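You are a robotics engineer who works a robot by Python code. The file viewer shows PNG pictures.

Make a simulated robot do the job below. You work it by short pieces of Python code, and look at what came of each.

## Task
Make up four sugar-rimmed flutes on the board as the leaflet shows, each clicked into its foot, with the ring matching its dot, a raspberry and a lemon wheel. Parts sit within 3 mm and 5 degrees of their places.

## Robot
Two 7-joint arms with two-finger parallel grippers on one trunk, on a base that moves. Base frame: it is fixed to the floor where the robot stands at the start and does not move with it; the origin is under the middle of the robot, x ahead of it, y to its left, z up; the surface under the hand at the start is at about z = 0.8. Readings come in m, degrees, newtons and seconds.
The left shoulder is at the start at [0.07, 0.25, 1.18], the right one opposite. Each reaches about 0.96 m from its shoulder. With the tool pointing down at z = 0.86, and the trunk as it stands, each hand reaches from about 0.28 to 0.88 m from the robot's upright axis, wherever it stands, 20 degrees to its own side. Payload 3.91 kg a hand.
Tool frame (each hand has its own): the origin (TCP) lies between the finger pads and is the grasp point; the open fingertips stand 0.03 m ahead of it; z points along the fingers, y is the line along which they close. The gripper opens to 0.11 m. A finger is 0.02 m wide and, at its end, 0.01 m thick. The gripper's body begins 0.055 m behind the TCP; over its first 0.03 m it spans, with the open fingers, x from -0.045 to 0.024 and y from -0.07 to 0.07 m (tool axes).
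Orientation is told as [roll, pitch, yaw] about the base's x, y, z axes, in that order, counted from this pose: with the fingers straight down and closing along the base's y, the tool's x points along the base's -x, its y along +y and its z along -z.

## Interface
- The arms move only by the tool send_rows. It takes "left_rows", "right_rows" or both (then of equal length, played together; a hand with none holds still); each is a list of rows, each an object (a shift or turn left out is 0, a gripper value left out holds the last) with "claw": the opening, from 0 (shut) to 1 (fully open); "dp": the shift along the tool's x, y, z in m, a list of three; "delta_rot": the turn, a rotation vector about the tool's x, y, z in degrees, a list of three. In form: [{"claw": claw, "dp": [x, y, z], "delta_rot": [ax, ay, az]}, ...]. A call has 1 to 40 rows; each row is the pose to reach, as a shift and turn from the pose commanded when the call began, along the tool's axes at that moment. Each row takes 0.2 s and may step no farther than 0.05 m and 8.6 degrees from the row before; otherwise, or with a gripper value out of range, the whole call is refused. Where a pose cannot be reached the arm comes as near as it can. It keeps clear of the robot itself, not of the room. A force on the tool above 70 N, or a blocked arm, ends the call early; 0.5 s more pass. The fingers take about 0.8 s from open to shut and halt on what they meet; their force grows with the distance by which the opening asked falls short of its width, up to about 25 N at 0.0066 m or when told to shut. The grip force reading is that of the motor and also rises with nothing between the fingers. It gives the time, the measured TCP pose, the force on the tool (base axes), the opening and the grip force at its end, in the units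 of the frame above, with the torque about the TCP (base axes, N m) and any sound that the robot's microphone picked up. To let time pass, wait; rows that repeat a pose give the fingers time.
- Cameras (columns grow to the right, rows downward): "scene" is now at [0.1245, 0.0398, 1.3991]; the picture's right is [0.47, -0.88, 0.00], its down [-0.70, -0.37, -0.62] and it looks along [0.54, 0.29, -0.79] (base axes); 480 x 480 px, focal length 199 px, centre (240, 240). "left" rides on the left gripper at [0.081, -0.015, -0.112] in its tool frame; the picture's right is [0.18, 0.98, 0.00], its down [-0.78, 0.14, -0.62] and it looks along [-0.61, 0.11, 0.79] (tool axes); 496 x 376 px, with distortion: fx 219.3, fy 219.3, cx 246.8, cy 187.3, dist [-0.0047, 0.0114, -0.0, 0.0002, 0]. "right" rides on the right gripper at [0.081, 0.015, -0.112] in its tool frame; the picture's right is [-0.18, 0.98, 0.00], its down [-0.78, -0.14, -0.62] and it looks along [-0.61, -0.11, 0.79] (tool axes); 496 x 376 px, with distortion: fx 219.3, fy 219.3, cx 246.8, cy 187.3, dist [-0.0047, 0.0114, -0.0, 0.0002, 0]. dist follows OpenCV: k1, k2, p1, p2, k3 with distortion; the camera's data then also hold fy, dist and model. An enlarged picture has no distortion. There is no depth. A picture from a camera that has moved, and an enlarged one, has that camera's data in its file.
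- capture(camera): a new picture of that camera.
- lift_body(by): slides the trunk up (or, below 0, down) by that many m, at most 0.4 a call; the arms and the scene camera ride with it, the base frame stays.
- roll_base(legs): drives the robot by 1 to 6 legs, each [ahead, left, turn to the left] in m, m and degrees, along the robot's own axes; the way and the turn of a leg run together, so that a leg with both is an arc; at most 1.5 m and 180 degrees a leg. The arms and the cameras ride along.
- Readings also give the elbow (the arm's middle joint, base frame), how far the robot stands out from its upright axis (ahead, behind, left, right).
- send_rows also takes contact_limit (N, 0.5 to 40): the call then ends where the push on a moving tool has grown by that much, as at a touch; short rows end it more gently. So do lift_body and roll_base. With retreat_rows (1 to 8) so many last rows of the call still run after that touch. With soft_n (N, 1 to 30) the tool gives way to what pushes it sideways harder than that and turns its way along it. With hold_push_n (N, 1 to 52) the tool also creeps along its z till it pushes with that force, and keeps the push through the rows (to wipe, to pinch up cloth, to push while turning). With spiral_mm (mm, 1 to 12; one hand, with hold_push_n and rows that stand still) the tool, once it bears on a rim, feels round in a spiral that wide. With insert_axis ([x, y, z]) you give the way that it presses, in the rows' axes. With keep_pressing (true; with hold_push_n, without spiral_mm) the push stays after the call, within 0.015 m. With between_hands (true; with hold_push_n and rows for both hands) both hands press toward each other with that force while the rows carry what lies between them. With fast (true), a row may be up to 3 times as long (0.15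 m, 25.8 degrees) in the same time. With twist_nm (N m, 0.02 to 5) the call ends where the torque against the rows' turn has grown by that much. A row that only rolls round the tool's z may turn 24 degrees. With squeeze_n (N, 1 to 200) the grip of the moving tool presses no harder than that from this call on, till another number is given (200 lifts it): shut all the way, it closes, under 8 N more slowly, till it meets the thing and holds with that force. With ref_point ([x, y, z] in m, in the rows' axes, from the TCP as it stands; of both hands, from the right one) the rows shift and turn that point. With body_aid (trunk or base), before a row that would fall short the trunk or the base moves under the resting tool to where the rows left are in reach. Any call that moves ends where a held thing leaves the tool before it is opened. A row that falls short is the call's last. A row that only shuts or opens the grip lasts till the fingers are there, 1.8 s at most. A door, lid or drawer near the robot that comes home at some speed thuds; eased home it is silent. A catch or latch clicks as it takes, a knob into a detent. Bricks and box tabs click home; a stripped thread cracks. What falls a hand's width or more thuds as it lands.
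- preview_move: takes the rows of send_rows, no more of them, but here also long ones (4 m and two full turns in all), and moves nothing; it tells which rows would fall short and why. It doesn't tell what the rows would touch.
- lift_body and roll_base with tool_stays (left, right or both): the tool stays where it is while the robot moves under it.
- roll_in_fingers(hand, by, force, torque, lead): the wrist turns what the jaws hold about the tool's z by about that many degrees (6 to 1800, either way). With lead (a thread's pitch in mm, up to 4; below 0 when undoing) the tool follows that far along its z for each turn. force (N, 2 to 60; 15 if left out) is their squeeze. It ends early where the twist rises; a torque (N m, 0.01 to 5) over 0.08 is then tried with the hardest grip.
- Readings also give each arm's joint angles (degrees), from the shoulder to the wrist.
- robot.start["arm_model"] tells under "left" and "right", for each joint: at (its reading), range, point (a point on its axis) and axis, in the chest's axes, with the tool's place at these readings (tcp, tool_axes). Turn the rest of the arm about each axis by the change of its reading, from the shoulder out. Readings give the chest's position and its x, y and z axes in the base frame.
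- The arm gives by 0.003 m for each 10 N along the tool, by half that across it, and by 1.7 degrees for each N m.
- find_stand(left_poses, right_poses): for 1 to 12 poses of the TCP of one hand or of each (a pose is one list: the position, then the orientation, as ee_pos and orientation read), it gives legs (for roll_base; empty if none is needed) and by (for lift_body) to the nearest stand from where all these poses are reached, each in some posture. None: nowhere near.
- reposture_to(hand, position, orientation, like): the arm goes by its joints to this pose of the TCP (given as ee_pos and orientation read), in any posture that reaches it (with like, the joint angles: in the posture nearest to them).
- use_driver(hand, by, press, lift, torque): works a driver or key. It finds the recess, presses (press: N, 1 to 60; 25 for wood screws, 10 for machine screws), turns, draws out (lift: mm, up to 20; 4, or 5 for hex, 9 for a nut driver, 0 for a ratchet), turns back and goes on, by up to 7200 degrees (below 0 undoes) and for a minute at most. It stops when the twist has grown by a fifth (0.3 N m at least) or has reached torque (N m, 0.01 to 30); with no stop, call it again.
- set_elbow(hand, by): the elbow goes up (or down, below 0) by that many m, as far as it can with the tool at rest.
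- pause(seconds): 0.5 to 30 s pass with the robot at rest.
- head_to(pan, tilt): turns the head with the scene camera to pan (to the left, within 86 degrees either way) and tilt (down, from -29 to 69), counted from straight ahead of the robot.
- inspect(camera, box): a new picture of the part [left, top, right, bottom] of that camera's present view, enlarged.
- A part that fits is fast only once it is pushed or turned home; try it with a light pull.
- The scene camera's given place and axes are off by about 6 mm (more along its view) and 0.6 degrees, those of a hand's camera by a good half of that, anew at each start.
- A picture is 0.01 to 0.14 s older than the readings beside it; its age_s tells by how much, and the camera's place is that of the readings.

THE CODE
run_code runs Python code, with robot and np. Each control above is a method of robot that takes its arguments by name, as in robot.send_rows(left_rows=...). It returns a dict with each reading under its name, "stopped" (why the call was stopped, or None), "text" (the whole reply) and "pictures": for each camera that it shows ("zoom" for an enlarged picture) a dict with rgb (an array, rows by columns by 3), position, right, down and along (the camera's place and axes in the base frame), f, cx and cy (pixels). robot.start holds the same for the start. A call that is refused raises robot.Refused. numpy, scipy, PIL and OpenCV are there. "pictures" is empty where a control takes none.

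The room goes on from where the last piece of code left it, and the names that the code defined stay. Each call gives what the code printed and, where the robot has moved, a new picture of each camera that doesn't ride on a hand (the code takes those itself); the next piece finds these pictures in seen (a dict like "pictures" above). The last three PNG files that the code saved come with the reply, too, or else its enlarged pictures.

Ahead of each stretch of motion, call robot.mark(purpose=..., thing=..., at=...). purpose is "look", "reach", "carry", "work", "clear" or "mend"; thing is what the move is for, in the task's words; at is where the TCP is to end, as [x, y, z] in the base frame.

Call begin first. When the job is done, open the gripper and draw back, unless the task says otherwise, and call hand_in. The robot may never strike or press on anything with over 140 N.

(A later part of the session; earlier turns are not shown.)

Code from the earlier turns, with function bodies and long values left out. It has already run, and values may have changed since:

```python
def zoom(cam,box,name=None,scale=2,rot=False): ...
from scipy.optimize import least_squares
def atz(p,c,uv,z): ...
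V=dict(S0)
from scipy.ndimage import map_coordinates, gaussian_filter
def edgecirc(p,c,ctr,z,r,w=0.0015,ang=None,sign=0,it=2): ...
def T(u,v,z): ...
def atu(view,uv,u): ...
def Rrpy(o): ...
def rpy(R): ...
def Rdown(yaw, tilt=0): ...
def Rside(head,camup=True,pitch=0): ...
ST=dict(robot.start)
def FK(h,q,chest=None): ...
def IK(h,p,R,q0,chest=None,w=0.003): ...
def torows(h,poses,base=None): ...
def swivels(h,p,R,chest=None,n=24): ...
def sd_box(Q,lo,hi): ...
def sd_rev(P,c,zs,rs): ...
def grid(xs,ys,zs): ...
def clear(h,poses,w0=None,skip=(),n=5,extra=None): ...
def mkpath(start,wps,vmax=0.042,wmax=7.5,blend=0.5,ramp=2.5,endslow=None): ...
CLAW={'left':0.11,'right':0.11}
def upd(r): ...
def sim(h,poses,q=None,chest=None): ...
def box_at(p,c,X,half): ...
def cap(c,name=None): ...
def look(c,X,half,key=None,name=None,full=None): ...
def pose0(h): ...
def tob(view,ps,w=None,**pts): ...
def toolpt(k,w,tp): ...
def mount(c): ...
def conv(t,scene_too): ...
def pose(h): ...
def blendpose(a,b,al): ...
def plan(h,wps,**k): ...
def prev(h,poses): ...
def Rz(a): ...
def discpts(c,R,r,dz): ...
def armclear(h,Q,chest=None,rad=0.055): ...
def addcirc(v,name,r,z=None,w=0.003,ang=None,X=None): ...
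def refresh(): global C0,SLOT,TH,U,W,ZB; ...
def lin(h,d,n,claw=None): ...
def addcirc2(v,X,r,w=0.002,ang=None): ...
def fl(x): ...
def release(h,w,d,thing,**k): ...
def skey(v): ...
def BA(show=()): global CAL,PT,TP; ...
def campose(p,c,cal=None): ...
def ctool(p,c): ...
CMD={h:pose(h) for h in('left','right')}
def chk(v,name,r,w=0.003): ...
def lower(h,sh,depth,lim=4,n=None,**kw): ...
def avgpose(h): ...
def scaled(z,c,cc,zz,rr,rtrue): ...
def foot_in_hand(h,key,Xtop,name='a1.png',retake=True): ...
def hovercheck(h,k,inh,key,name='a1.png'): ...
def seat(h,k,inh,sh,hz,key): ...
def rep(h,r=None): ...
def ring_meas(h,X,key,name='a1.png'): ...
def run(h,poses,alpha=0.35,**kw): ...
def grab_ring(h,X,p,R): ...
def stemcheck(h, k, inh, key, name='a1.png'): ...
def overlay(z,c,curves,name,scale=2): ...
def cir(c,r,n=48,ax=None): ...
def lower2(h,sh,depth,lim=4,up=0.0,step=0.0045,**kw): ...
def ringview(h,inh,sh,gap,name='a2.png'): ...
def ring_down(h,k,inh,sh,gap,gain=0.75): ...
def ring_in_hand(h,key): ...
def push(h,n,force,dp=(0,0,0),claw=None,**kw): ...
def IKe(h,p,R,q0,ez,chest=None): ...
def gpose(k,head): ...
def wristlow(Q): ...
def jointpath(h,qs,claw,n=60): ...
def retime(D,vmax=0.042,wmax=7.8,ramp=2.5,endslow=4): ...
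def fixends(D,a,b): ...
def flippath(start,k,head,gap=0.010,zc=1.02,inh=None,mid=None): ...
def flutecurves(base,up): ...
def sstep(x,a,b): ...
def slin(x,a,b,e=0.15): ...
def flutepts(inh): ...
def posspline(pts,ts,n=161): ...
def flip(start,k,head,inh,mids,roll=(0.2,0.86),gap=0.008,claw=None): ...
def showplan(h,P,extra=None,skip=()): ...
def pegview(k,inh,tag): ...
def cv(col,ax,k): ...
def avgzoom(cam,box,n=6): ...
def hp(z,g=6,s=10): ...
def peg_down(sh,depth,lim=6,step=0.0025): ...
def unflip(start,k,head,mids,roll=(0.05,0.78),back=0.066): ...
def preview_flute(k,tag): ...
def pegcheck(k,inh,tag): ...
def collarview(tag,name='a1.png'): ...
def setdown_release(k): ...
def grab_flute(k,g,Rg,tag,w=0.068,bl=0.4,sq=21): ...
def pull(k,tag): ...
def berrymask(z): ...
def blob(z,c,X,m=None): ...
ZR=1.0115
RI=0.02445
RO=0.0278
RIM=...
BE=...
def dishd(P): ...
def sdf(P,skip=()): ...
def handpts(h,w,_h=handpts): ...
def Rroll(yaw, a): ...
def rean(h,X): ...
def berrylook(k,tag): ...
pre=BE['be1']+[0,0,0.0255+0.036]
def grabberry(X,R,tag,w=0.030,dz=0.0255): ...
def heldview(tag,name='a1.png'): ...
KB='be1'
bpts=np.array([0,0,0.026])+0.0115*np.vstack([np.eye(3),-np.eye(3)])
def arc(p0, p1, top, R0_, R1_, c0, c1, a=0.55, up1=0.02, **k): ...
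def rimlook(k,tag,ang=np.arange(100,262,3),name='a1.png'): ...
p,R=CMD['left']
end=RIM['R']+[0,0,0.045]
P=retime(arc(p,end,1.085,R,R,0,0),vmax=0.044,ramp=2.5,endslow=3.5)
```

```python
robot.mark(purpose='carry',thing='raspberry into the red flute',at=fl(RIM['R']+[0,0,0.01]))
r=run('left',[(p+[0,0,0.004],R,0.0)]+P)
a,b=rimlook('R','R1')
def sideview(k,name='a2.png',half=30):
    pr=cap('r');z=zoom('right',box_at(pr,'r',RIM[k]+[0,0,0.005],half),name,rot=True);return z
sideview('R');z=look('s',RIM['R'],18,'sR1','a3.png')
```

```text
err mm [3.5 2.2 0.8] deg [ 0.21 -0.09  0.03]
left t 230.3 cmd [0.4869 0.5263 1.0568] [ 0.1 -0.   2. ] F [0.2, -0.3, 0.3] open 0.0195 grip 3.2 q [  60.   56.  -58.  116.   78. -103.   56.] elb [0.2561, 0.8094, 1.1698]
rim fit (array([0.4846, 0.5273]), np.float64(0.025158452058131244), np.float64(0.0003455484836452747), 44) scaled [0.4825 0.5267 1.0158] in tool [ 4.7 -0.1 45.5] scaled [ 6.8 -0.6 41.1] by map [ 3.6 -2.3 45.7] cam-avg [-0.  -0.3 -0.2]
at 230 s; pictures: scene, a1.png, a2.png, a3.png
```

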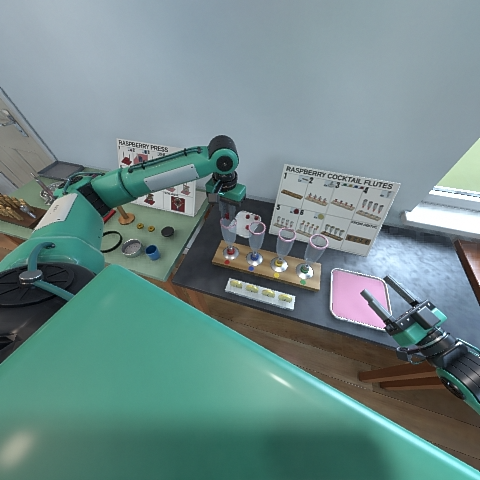

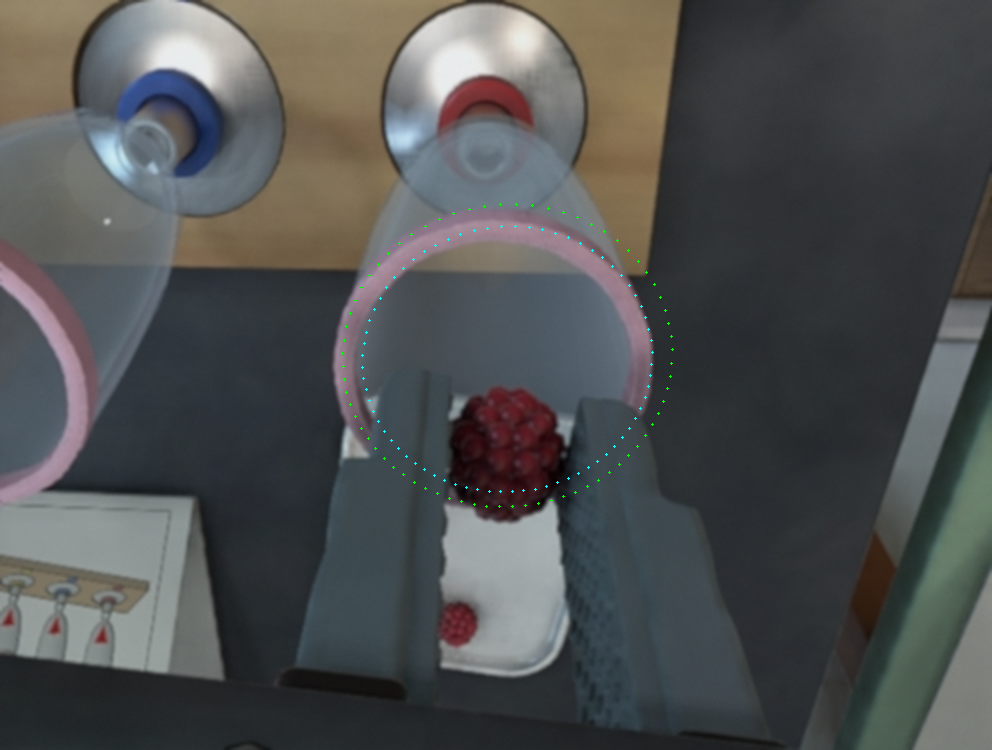

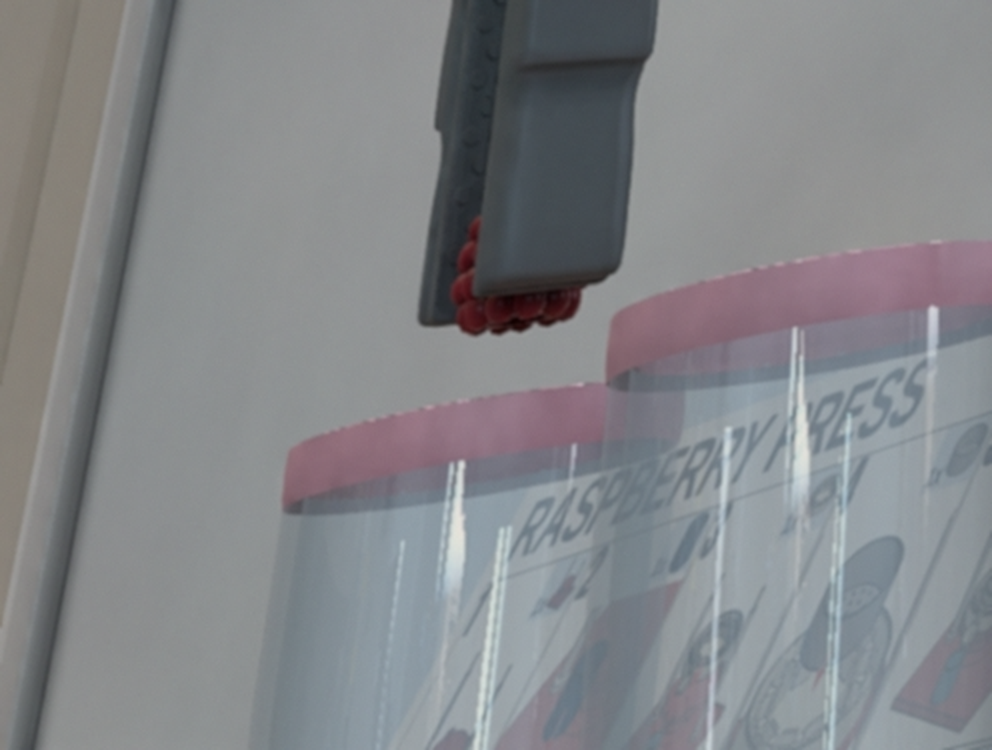

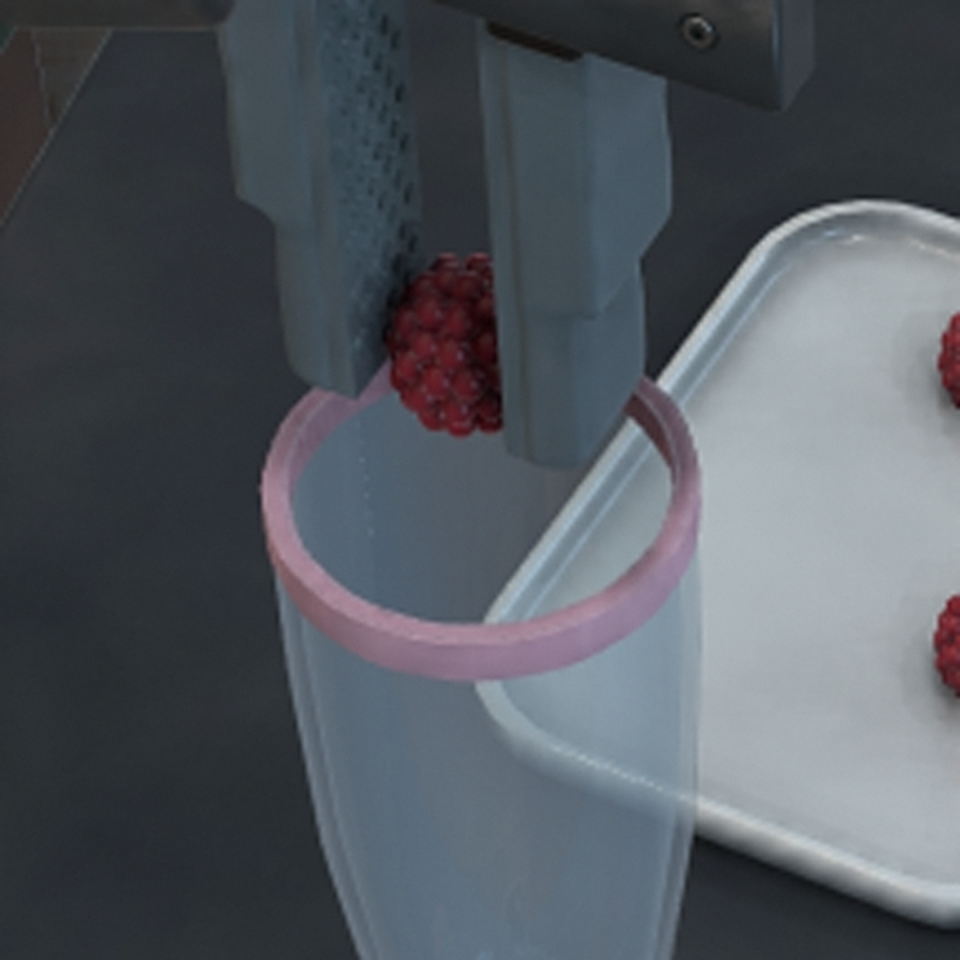

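```python
import cv2
def pinkpts(z,thr=None):
    im=gaussian_filter(np.asarray(z['rgb']).astype(float),(0.7,0.7,0))
    s=(im[...,0]-im[...,1])+0.5*(im[...,2]-im[...,1])   # pinkness
    dark=(im[...,0]>1.6*im[...,1])
    s2=cv2.resize(s,None,fx=2,fy=2,interpolation=cv2.INTER_CUBIC)
    hi=np.percentile(s[(s>22)&~dark],50);lo=np.median(s[s<14]);t=0.5*(hi+lo) if thr is None else thr
    m=(s2>t).astype('uint8');bad=cv2.dilate(cv2.resize(dark.astype('uint8'),None,fx=2,fy=2),np.ones((9,9),'uint8'))
    cs,_=cv2.findContours(m,cv2.RETR_LIST,cv2.CHAIN_APPROX_NONE)
    Pp=np.vstack([c[:,0,:] for c in cs if len(c)>80]);Pp=Pp[bad[Pp[:,1],Pp[:,0]]==0]
    Pp=Pp[(Pp.min(1)>2)&(Pp[:,0]<m.shape[1]-3)&(Pp[:,1]<m.shape[0]-3)]
    return (Pp[::3]+0.5)/2
def bandres(x,t,D,h=0.0065,ri=None,ro=None):
    ri=RI if ri is None else ri;ro=RO if ro is None else ro
    A=(t+D*((x[2]-t[2])/D[:,2:3]))[:,:2]-x[:2];B=(t+D*((x[2]-h-t[2])/D[:,2:3]))[:,:2]-x[:2]
    d=B-A;s=np.clip(-(A*d).sum(1)/(d*d).sum(1),0,1);rmin=np.linalg.norm(A+d*s[:,None],axis=1);rmax=np.maximum(np.linalg.norm(A,axis=1),np.linalg.norm(B,axis=1))
    e1=rmax-ri;e2=rmin-ro
    return np.where(abs(e1)<abs(e2),e1,e2)
def rays(z,c,uv):
    t,R=campose(z,c);D=np.c_[(uv[:,0]-z['cx'])/z['f'],(uv[:,1]-z['cy'])/z['f'],np.ones(len(uv))]@R.T;return t,D/np.linalg.norm(D,axis=1)[:,None]
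def bandfit(z,c,X0,freez=True,free=False):
    uv=pinkpts(z);t,D=rays(z,c,uv);k=abs(bandres(X0,t,D))<0.006;D=D[k];uv=uv[k];best=None
    for dx in(-.002,0,.002):
      for dy in(-.002,0,.002):
        x=X0+[dx,dy,0]
        for fs in(0.0008,0.0002):
            f=(lambda y:bandres(y,t,D)) if freez else (lambda y:bandres(np.r_[y[:2],X0[2]],t,D))
            s=least_squares(f,x,loss='cauchy',f_scale=fs,x_scale=1e-3);x=s.x
        if best is None or s.cost<best.cost:best=s
    x=best.x if freez else np.r_[best.x[:2],X0[2]]
    if free:
        s=least_squares(lambda y:bandres(np.r_[y[:2],x[2]],t,D,*y[2:]),np.r_[x[:2],0.0065,RI,RO],loss='cauchy',f_scale=0.0002,x_scale=1e-3);print('free',s.x.round(5))
    e=bandres(x,t,D);g=abs(e)<0.0005
    return x,round(float(g.mean()),2),round(float(e[g].std()*1000),2)
for k in 'RBYG':
    print(k,bandfit(V['rim'+k],'s',RIM[k],False,True),bandfit(V['rim'+k],'s',RIM[k]))
z=V['lR1'];print(bandfit(z,'l',RIM['R'],False,True),bandfit(z,'l',RIM['R']))
```

```text
free [0.4856 0.5256 0.0057 0.0247 0.0279]
R (array([0.4856, 0.5256, 1.0115]), 0.79, 0.13) (array([0.4841, 0.5246, 1.0134]), 0.79, 0.15)
free [0.5048 0.4277 0.0056 0.0246 0.0279]
B (array([0.5048, 0.4277, 1.0115]), 0.79, 0.14) (array([0.5034, 0.4272, 1.0132]), 0.8, 0.15)
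free [0.5234 0.3298 0.0058 0.0247 0.0278]
Y (array([0.5233, 0.3298, 1.0115]), 0.79, 0.13) (array([0.522 , 0.3296, 1.013 ]), 0.81, 0.14)
free [0.5409 0.2324 0.0055 0.0246 0.0279]
G (array([0.5409, 0.2324, 1.0115]), 0.8, 0.14) (array([0.5401, 0.2325, 1.0124]), 0.8, 0.15)
free [0.4869 0.5253 0.0049 0.0247 0.0279]
(array([0.4868, 0.5253, 1.0115]), 0.84, 0.22) (array([0.4866, 0.5253, 1.0124]), 0.87, 0.24)
at 230 s; pictures: none, as the robot has not moved
```

```python
RI=0.02465;RO=0.02787
def bandres(x,t,D,h=0.0056,ri=None,ro=None,_f=bandres): return _f(x,t,D,h,ri,ro)
def rimlook(k,tag,name='a1.png'):
    z=avgzoom('left',box_at(cap('l'),'l',RIM[k],85),2);V['l'+tag]=z;pc,Rc=pose('left');pa,Ra=avgpose('left')
    f0=bandfit(z,'l',RIM[k]+(pc-pa)*[0,0,1],False);f1=bandfit(z,'l',f0[0]);Xc=0.5*(f0[0]+f1[0])
    rel=Rc.T@(Xc-pc)
    print('rim in tool: fixed z',(Rc.T@(f0[0]-pc)*1000).round(1),f0[1:],'free z',(Rc.T@(f1[0]-pc)*1000).round(1),f1[1:],'by map',(Ra.T@(RIM[k]-pa)*1000).round(1),'cam-avg',((pc-pa)*1000).round(1))
    overlay(z,'l',[(cir(Xc,RI,72),'cyan'),(cir(Xc,RO,72),'lime')],name)
    return rel
p,R=CMD['left']
r=run('left',[(p+[0.0003,-0.0004,-d],R,None) for d in(0.004,0.008,0.0105)])
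rel=rimlook('R','R2')
```

```text
err mm [-0.4  0.6  0.5] deg [ 0.06  0.02 -0.13]
left t 231.2 cmd [0.4871 0.5261 1.0464] [ 0.2 -0.   2. ] F [1.1, -0.3, -0.6] open 0.0195 grip 2.8 q [  59.   56.  -58.  116.   77. -102.   56.] elb [0.2552, 0.8066, 1.1673]
rim in tool: fixed z [ 1.5  0.4 35.3] (0.71, 0.18) free z [ 0.7  0.6 37.8] (0.78, 0.19) by map [ 1.1 -1.  35.3] cam-avg [-0.3  0.1  0.4]
at 231 s; pictures: scene, a1.png
```

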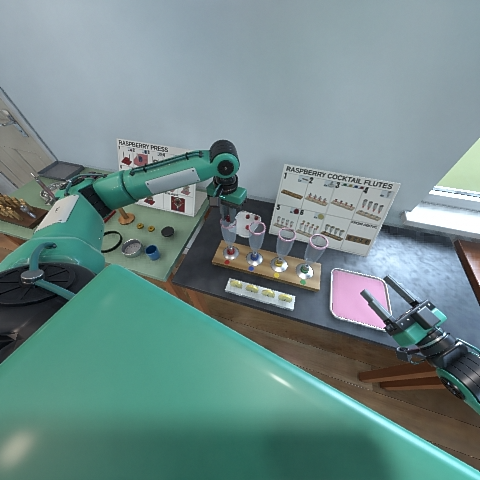

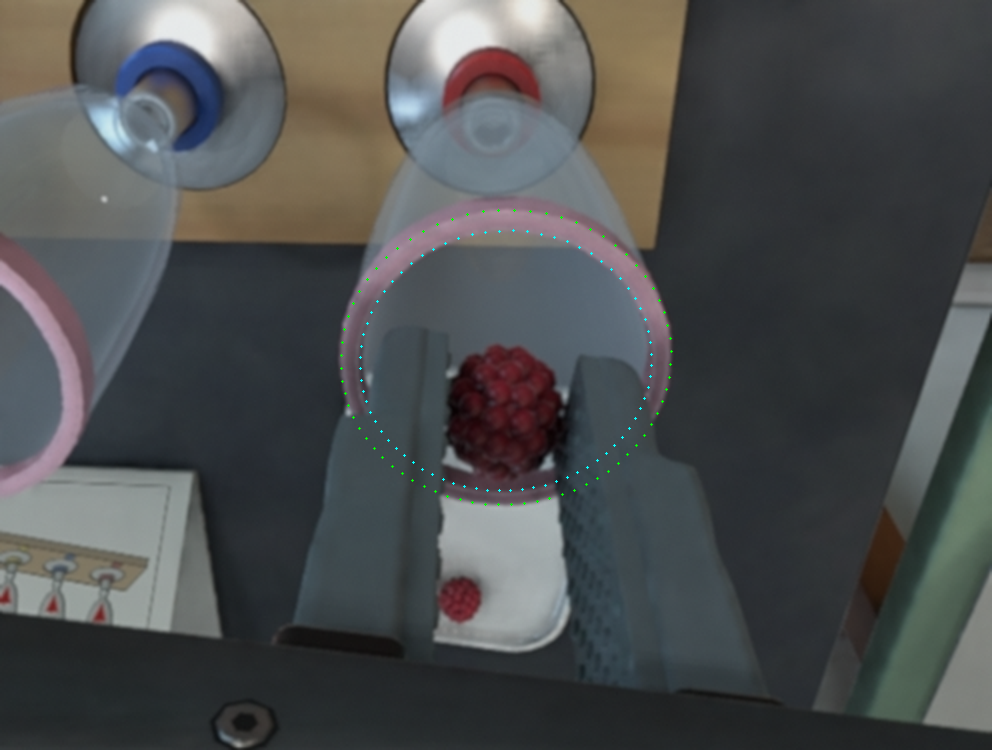

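```python
def dip(rel,depth=0.022,gain=0.9):
    p,R=CMD['left'];sh=gain*(R@np.r_[rel[:2],0]);sh[2]=0;d=rel[2]-0.03+depth;n=int(np.ceil(d/0.0045))
    zs=np.linspace(0,d,n+1)[1:]
    return run('left',[(p+sh-[0,0,z],R,None) for z in zs],contact_limit=2.5)
r=dip(rel)
rel=rimlook('R','R3');sideview('R');z=look('s',RIM['R'],18,'sR3','a3.png');print(bandfit(z,'s',RIM['R'],False))
```

```text
err mm [-1.1  0.4 -0.3] deg [ 0.04 -0.01 -0.05]
left t 232.9 cmd [0.4857 0.5266 1.0178] [ 0.2 -0.   2. ] F [0.2, -0.7, -0.5] open 0.0195 grip 2.9 q [ 56.  56. -59. 115.  74. -99.  55.] elb [0.2469, 0.8063, 1.1576]
rim in tool: fixed z [-0.8 -0.7  6.1] (0.63, 0.18) free z [-1.7 -0.5  8.2] (0.71, 0.21) by map [-0.7 -1.4  6.1] cam-avg [ 0.5  0.5 -0.6]
(array([0.4848, 0.5252, 1.0115]), 0.66, 0.23)
at 233 s; pictures: scene, a1.png, a2.png, a3.png
```

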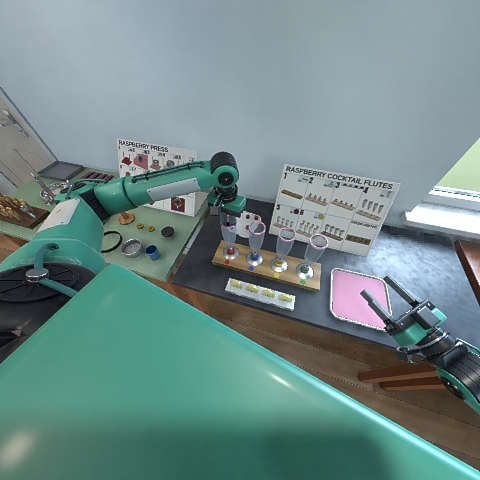

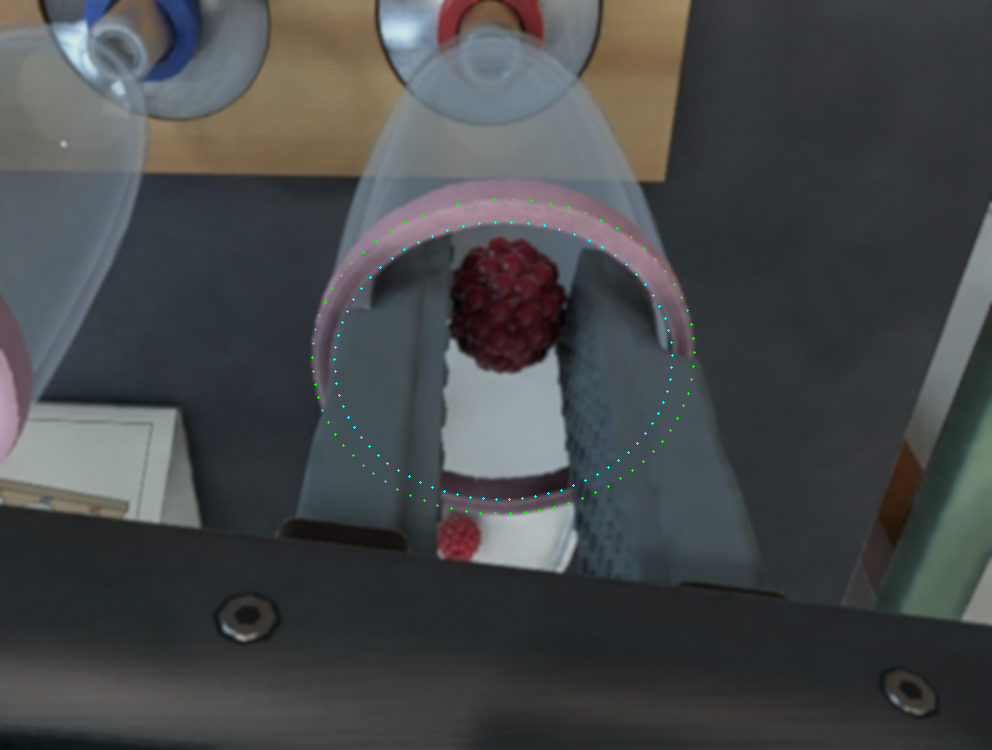

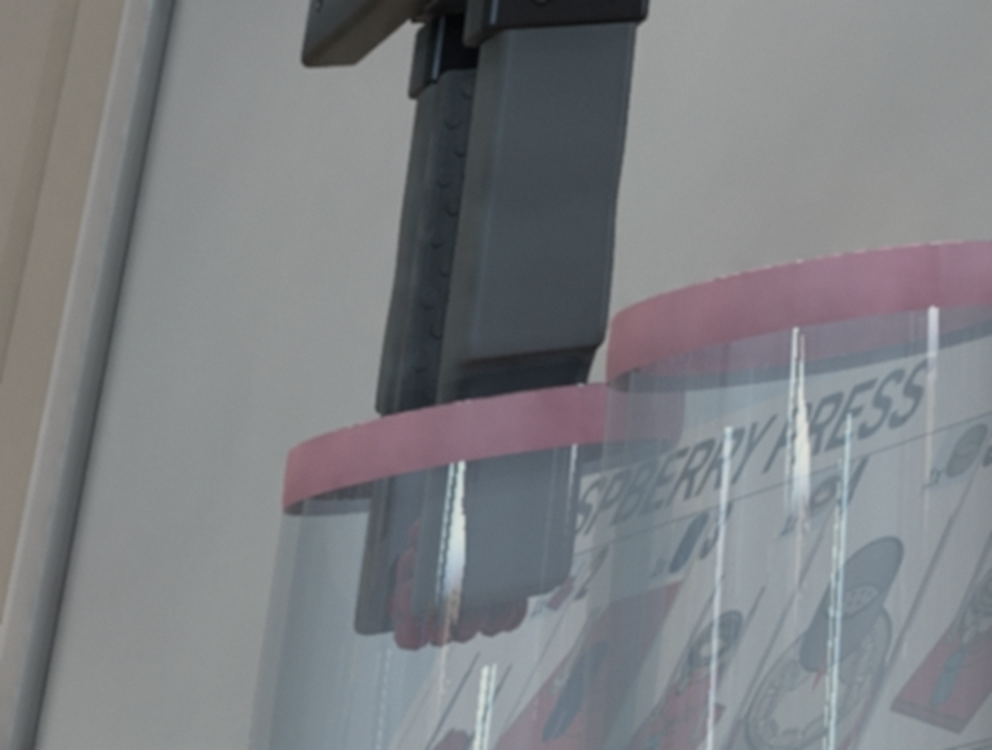

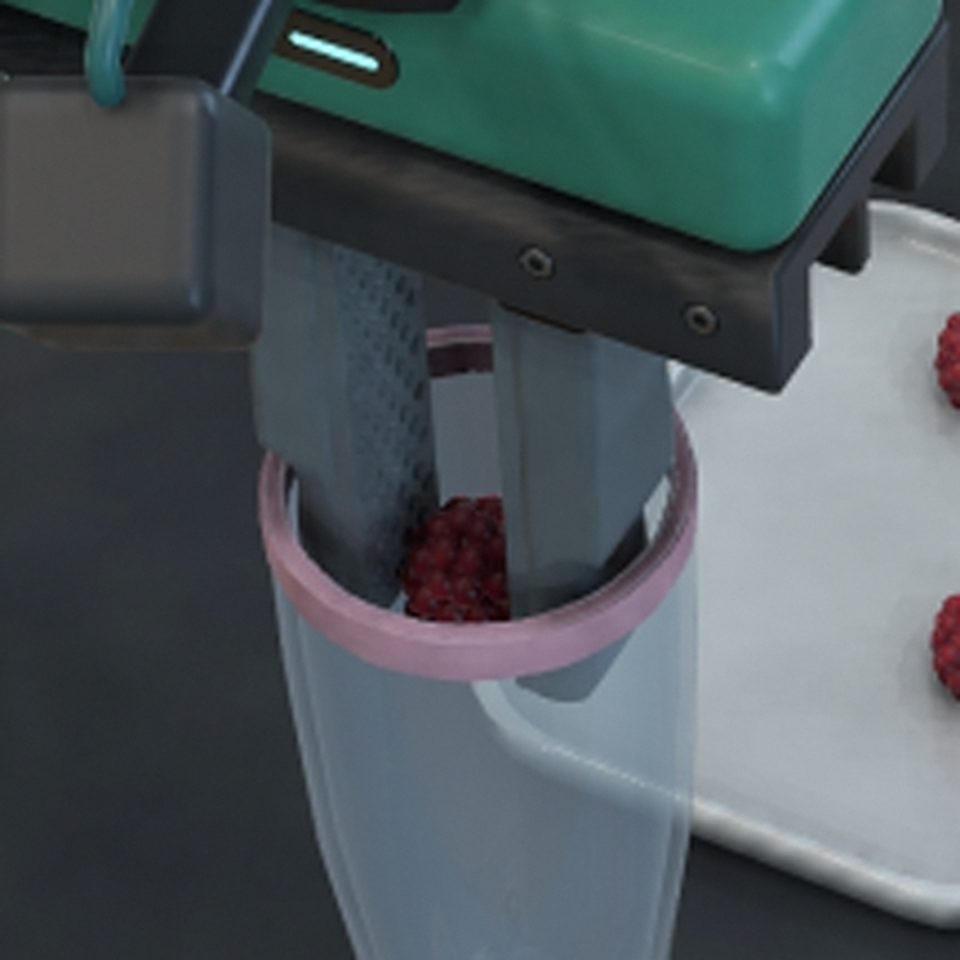

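```python
def letgo(k,rel,gain=0.6):
    p,R=CMD['left'];sh=gain*(R@np.r_[rel[:2],0]);sh[2]=0
    robot.mark(purpose='clear',thing='raspberry',at=fl(p+[0,0,0.04]))
    w=ST['left_opening']+0.0033
    r=run('left',[(p+sh,R,w)],alpha=0.1)
    z=look('s',RIM[k]-[0,0,0.08],36,'sdrop'+k,'a1.png');sideview(k);return r
r=letgo('R',rel)
```

```text
err mm [-1.2 -0.9 -1. ] deg [-0.17 -0.05  0.04]
left t 233.8 cmd [0.4863 0.5262 1.0177] [ 0.2 -0.   2. ] F [0.4, -0.7, 0.5] open 0.0226 grip 0.1 q [ 56.  56. -59. 115.  74. -99.  55.] elb [0.2455, 0.8079, 1.1579]
at 234 s; pictures: scene, a1.png, a2.png
```

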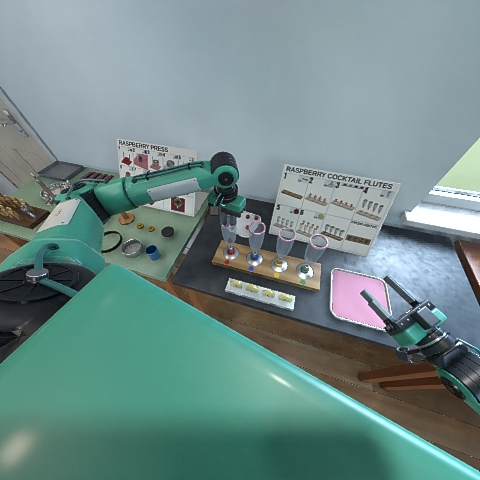

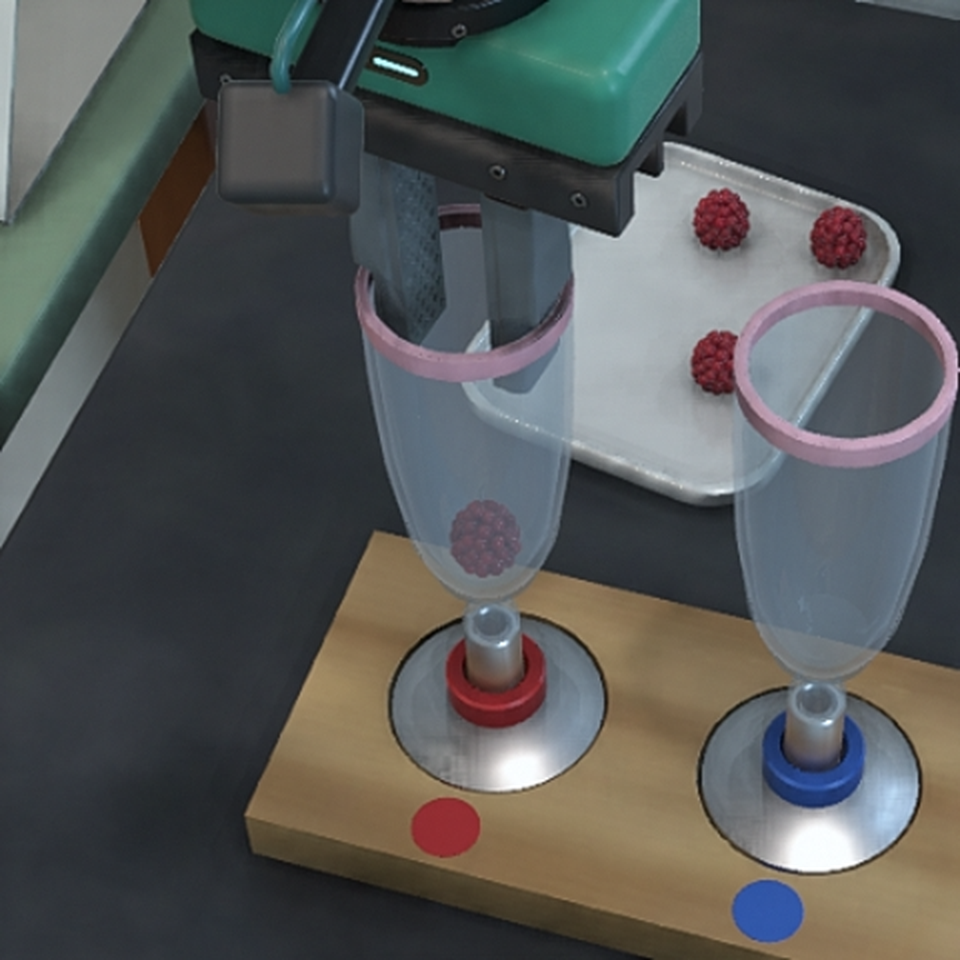

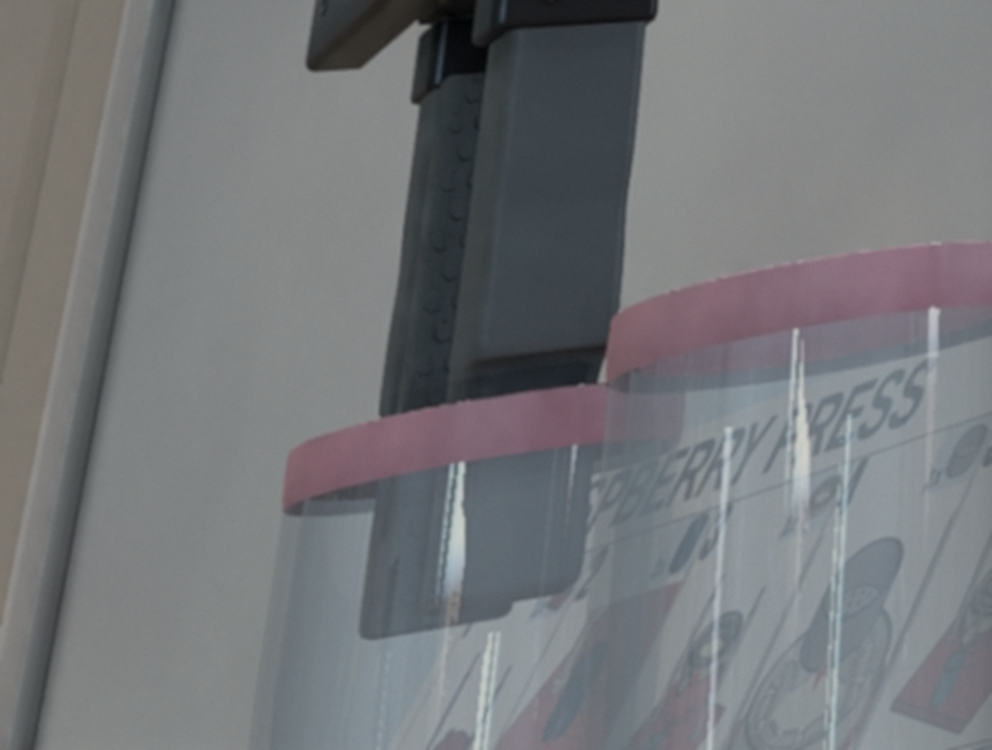

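```python
def outpath(k2,R1,hover=0.036,w=0.031,top=1.08,dz=0.0255):
    p,R=CMD['left'];w0=CLAW['left']
    P0=[(p+[0,0,d],R,w0) for d in(0.003,0.008,0.015,0.024)]
    pre=BE[k2]-dz*R1[:,2]+[0,0,hover]
    D=arc(pre,p+[0,0,0.024],top+0.008,R1,R,w,w0)[::-1]
    # keep the opening till the tips are out
    D=[(q,Rq,w0+(w-w0)*float(sstep(i/len(D),0.25,0.6))) for i,(q,Rq,_) in enumerate(D)]
    return P0,retime(D,vmax=0.044,ramp=1.8,endslow=3.5),pre
P0,P1,pre=outpath('be2',Rdown(2))
Q=showplan('left',P1);print(np.array([q[0] for q in P0+P1]).round(3))
Q2,E=sim('left',[(BE['be2']+[0,0,0.0255],Rdown(2),None)]*2,q=Q[-1]);print(armclear('left',Q2,rad=0.045))
```

```text
10 rows [(('tip', 'FR'), 20, 0), (('cam', 'FR'), 22, 8), (('tip', 'be2'), 25, 9), (('tip', 'dish'), 32, 9), (('body', 'leaf'), 41, 9), (('tip', 'table'), 44, 9)]
[[  60.   55.  -58.  114.   78. -103.   55.]
 [  63.   41.  -63.   82.   69.  -95.   38.]] [ 57.  36. -66.  71.  64. -85.  33.] elbow [0.33 0.71 1.11] 0.0 (np.float64(0.044), 'FR', 9) every row is in reach
[[0.486 0.526 1.021]
 [0.486 0.526 1.026]
 [0.486 0.526 1.033]
 [0.486 0.526 1.042]
 [0.491 0.526 1.059]
 [0.519 0.527 1.084]
 [0.562 0.529 1.08 ]
 [0.599 0.53  1.059]
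 [0.625 0.531 1.025]
 [0.64  0.531 0.984]
 [0.648 0.531 0.942]
 [0.651 0.531 0.907]
 [0.652 0.531 0.884]
 [0.652 0.531 0.874]]
(np.float64(0.022), 'FR', 0)
at 234 s; pictures: scene
```

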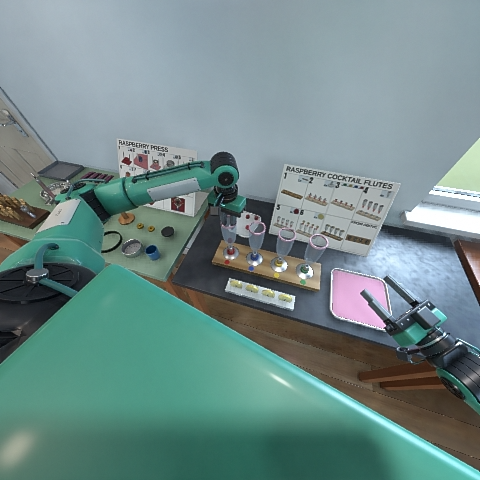

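```python
def outpath(k2,R1,hover=0.036,w=0.031,top=1.08,dz=0.0255,a=0.55):
    p,R=CMD['left'];w0=CLAW['left']
    P0=[(p+[0,0,d],R,w0) for d in(0.003,0.008,0.015,0.025,0.038)]
    pre=BE[k2]-dz*R1[:,2]+[0,0,hover]
    D=arc(pre,p+[0,0,0.038],top+0.008,R1,R,w,w0,a=a)[::-1]
    D=[(q,Rq,w0+(w-w0)*float(sstep(i/len(D),0.25,0.6))) for i,(q,Rq,_) in enumerate(D)]
    return P0,retime(D,vmax=0.044,ramp=1.8,endslow=3.5),pre
R2=Rdown(11)
P0,P1,pre=outpath('be2',R2)
Q=showplan('left',P1)
robot.mark(purpose='reach',thing='second raspberry',at=fl(BE['be2']+[0,0,0.0255]))
r=run('left',P0+P1)
KB='be2';X=berrylook('be2','be2a')
Q2,E=sim('left',[(BE['be2']+[0,0,0.0255],R2,None)]*2);print(armclear('left',Q2,rad=0.045))
z=look('s',T(0.05,0.14,0.98),45,'sarm','a2.png')
z=zoom('right',[270,0,440,130],'a3.png',rot=True)
```

```text
10 rows [(('tip', 'be2'), 25, 9), (('cam', 'FR'), 29, 8), (('tip', 'dish'), 32, 9), (('tip', 'FR'), 32, 0), (('cam', 'FB'), 37, 8), (('body', 'leaf'), 38, 9)]
[[  61.   55.  -57.  114.   79. -104.   55.]
 [  62.   40.  -62.   81.   68.  -95.   46.]] [ 57.  36. -65.  71.  64. -85.  42.] elbow [0.33 0.7  1.1 ] 0.0 (np.float64(0.043), 'FR', 9) every row is in reach
err mm [-1.1  0.6 -0. ] deg [-0.08  0.09 -0.05]
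left t 237.3 cmd [0.6514 0.5316 0.8735] [-0.  0. 11.] F [0.0, 0.3, 0.0] open 0.0308 grip 0.0 q [ 59.  38. -69.  73.  67. -84.  44.] elb [0.3287, 0.7158, 1.1116]
berry by camera [0.6514 0.5317 0.812 ] re-anchored [0.6517 0.5312 0.8116] map [0.6518 0.5314 0.812 ] size [0.0202 0.0204 0.0218] in tool [-0.0009 -0.0009  0.0618]
(np.float64(0.025), 'FR', 0)
at 237 s; pictures: scene, a1.png, a2.png, a3.png
```

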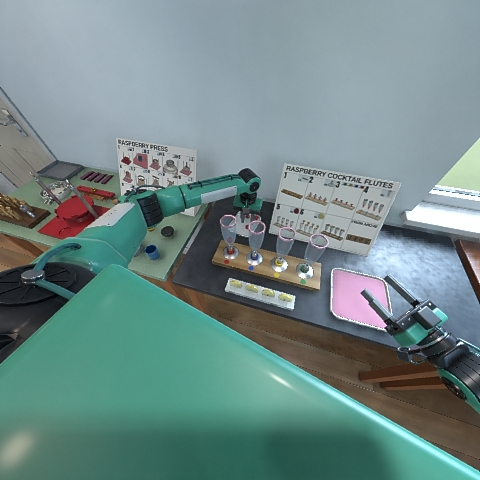

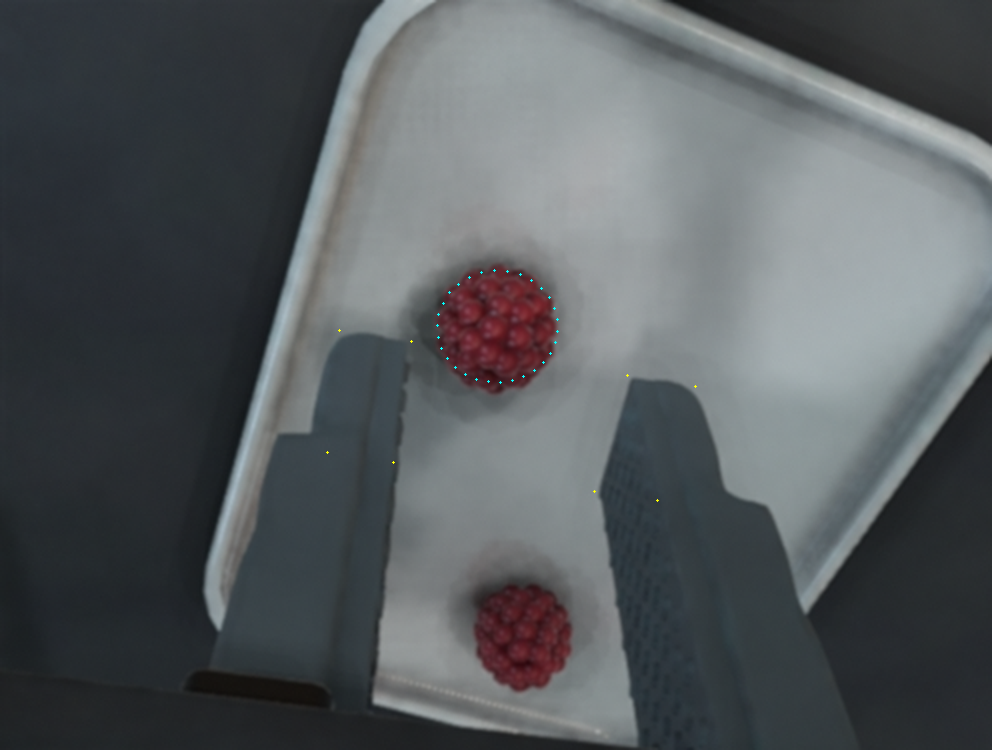

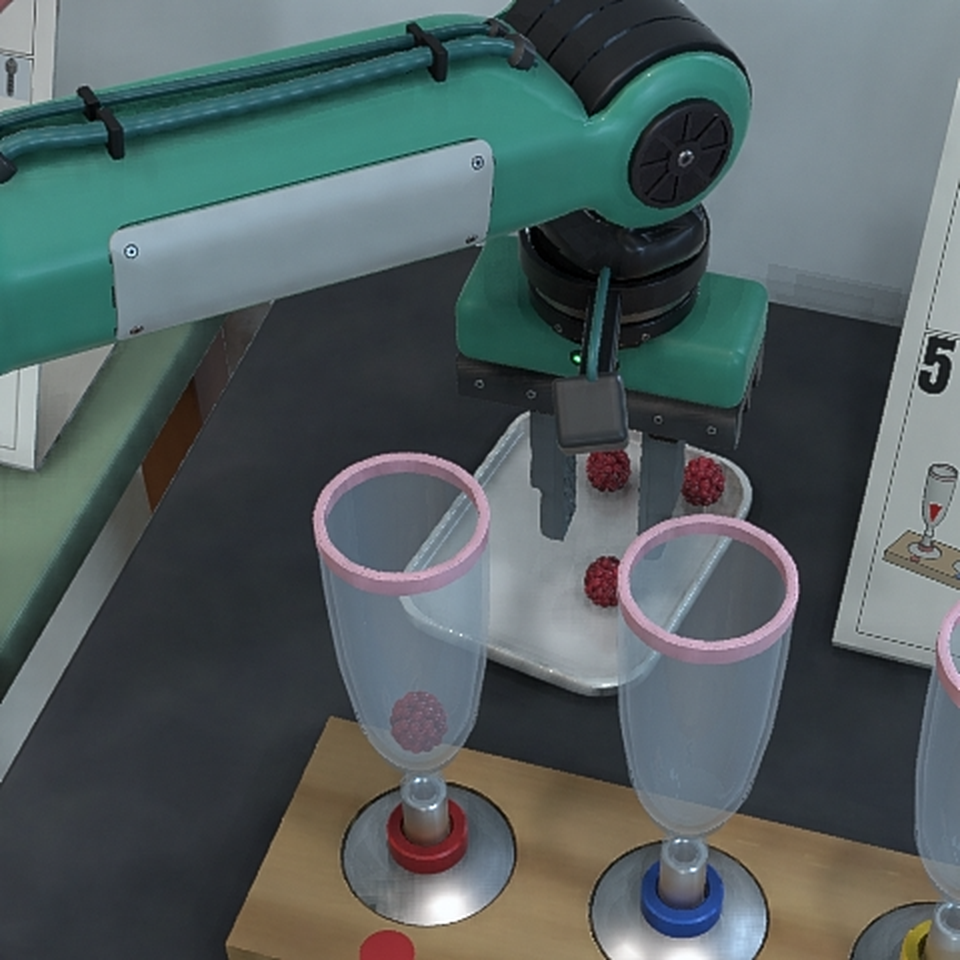

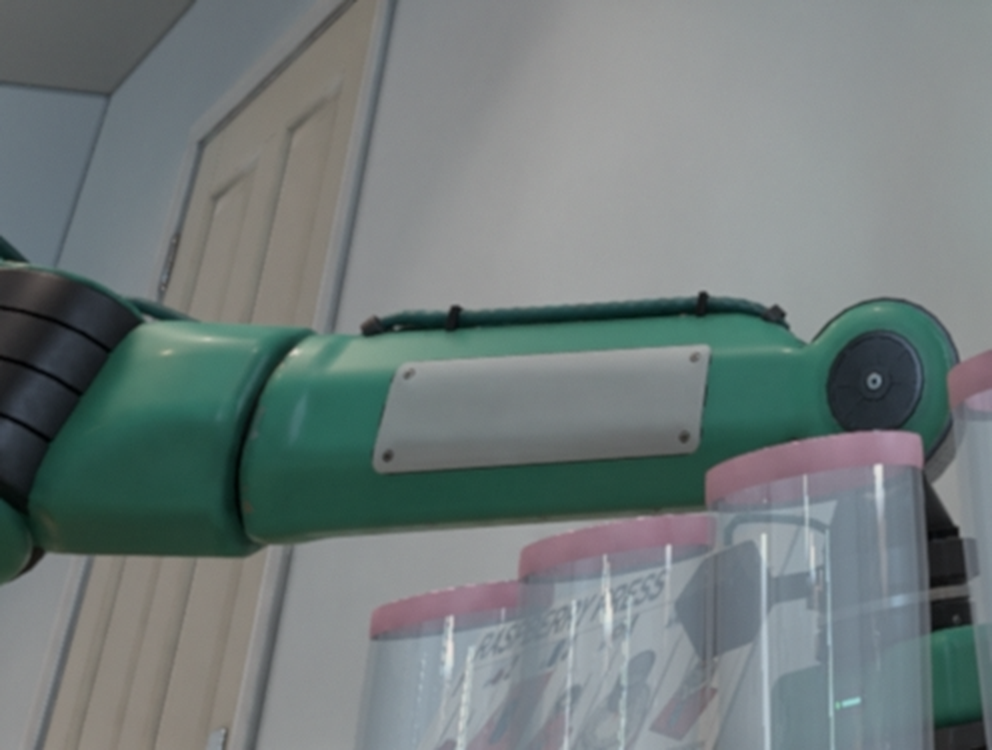

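```python
r=grabberry(np.array([0.6518,0.5313,0.812]),R2,'be2b')
def tocarry(k,R1,hover=0.040,top=1.085,a=0.55):
    p,R=CMD['left'];end=RIM[k]+[0,0,hover]
    P=[(p+[0,0,0.004],R,0.0)]+retime(arc(p+[0,0,0.003],end,top,R,R1,0,0,a=a),vmax=0.044,ramp=2.5,endslow=5)
    # let the last rows come down straight and slowly
    P=P[:-1]+[(end+[0,0,0.002],R1,0.0),(end,R1,0.0)]
    return P
BE.pop('be2')
P=tocarry('B',R2);Q=showplan('left',P,bpts,skip=('table','dish'));print(np.array([q[0] for q in P]).round(3))
```

```text
5 [(('tip', 'dish'), 5, 3), (('tip', 'table'), 8, 4), (('fing', 'dish'), 22, 4), (('cam', 'FR'), 29, 0)]
err mm [ 0.1 -2.1 -0.6] deg [-0.38 -0.01  0.03]
left t 239.5 cmd [0.6518 0.5306 0.8373] [-0.1  0.  11. ] F [-1.1, -0.1, 0.1] open 0.0194 grip 2.3 q [ 56.  36. -69.  69.  65. -80.  42.] elb [0.3286, 0.7012, 1.0998]
14 rows [(('held', 'FB'), 4, 13), (('tip', 'FB'), 12, 13), (('cam', 'FR'), 28, 2), (('body', 'leaf'), 30, 0), (('cam', 'FB'), 35, 2), (('fing', 'FB'), 39, 13)]
[[  57.   35.  -69.   68.   65.  -80.   41.]
 [  66.   41.  -65.   85.   72.  -96.   50.]
 [  67.   43.  -63.  110.   78. -105.   73.]] [  65.   43.  -64.  111.   76. -104.   74.] elbow [0.32 0.74 1.16] 0.0 (np.float64(0.027), 'FR', 0) every row is in reach
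[[0.652 0.531 0.841]
 [0.652 0.53  0.854]
 [0.651 0.53  0.883]
 [0.647 0.527 0.924]
 [0.641 0.523 0.965]
 [0.63  0.516 1.005]
 [0.613 0.504 1.041]
 [0.587 0.485 1.068]
 [0.557 0.464 1.081]
 [0.531 0.446 1.082]
 [0.514 0.434 1.072]
 [0.507 0.429 1.059]
 [0.505 0.428 1.054]
 [0.505 0.428 1.052]]
at 240 s; pictures: scene, a1.png
```

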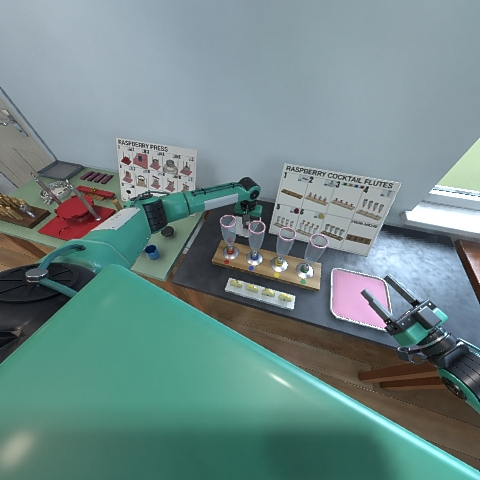

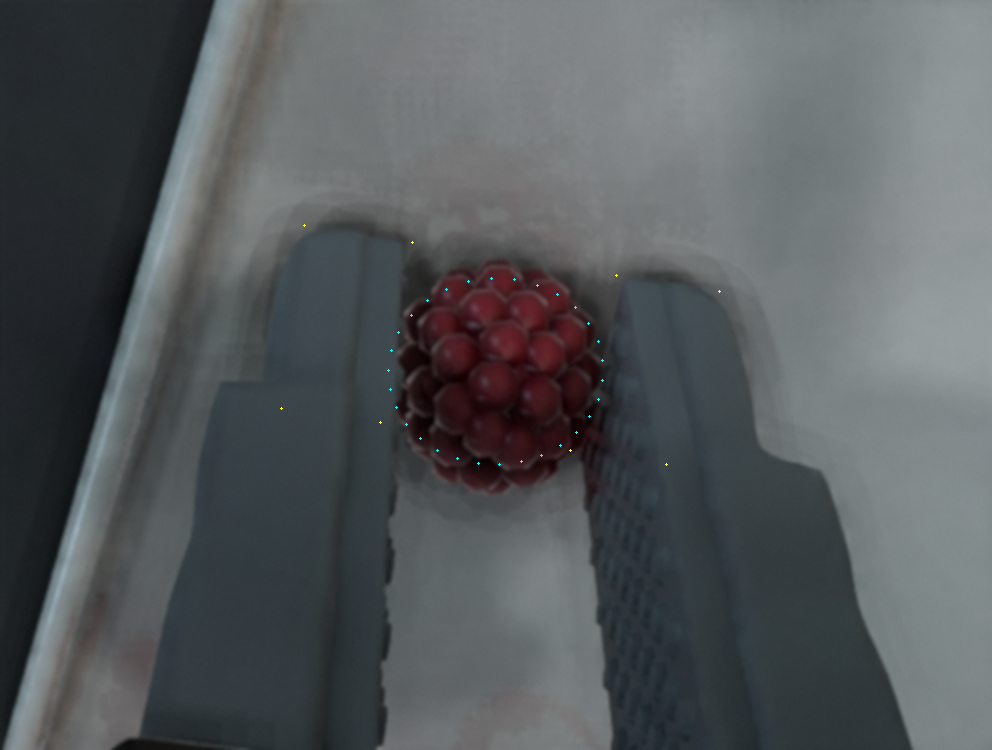

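```python
robot.mark(purpose='carry',thing='raspberry into the blue flute',at=fl(RIM['B']+[0,0,0.008]))
r=run('left',P,alpha=0.2)
rel=rimlook('B','B1');z=sideview('B');print(rel,CMD['left'][0]-avgpose('left')[0])
```

```text
err mm [ 0.8 -1.1  0.5] deg [0.02 0.08 0.05]
left t 242.6 cmd [0.5049 0.4275 1.0516] [ 0.  0. 11.] F [1.1, 0.2, 0.0] open 0.0194 grip 2.1 q [  69.   44.  -69.  112.   78. -101.   76.] elb [0.3317, 0.744, 1.1759]
rim in tool: fixed z [ 0.   1.3 40.5] (0.72, 0.17) free z [-0.6  1.5 42.5] (0.82, 0.2) by map [ 0.6  1.3 40.5] cam-avg [ 0.   0.2 -0.3]
[-0.0003  0.0014  0.0415] [-0.0007  0.0009 -0.0004]
at 243 s; pictures: scene, a1.png, a2.png
```

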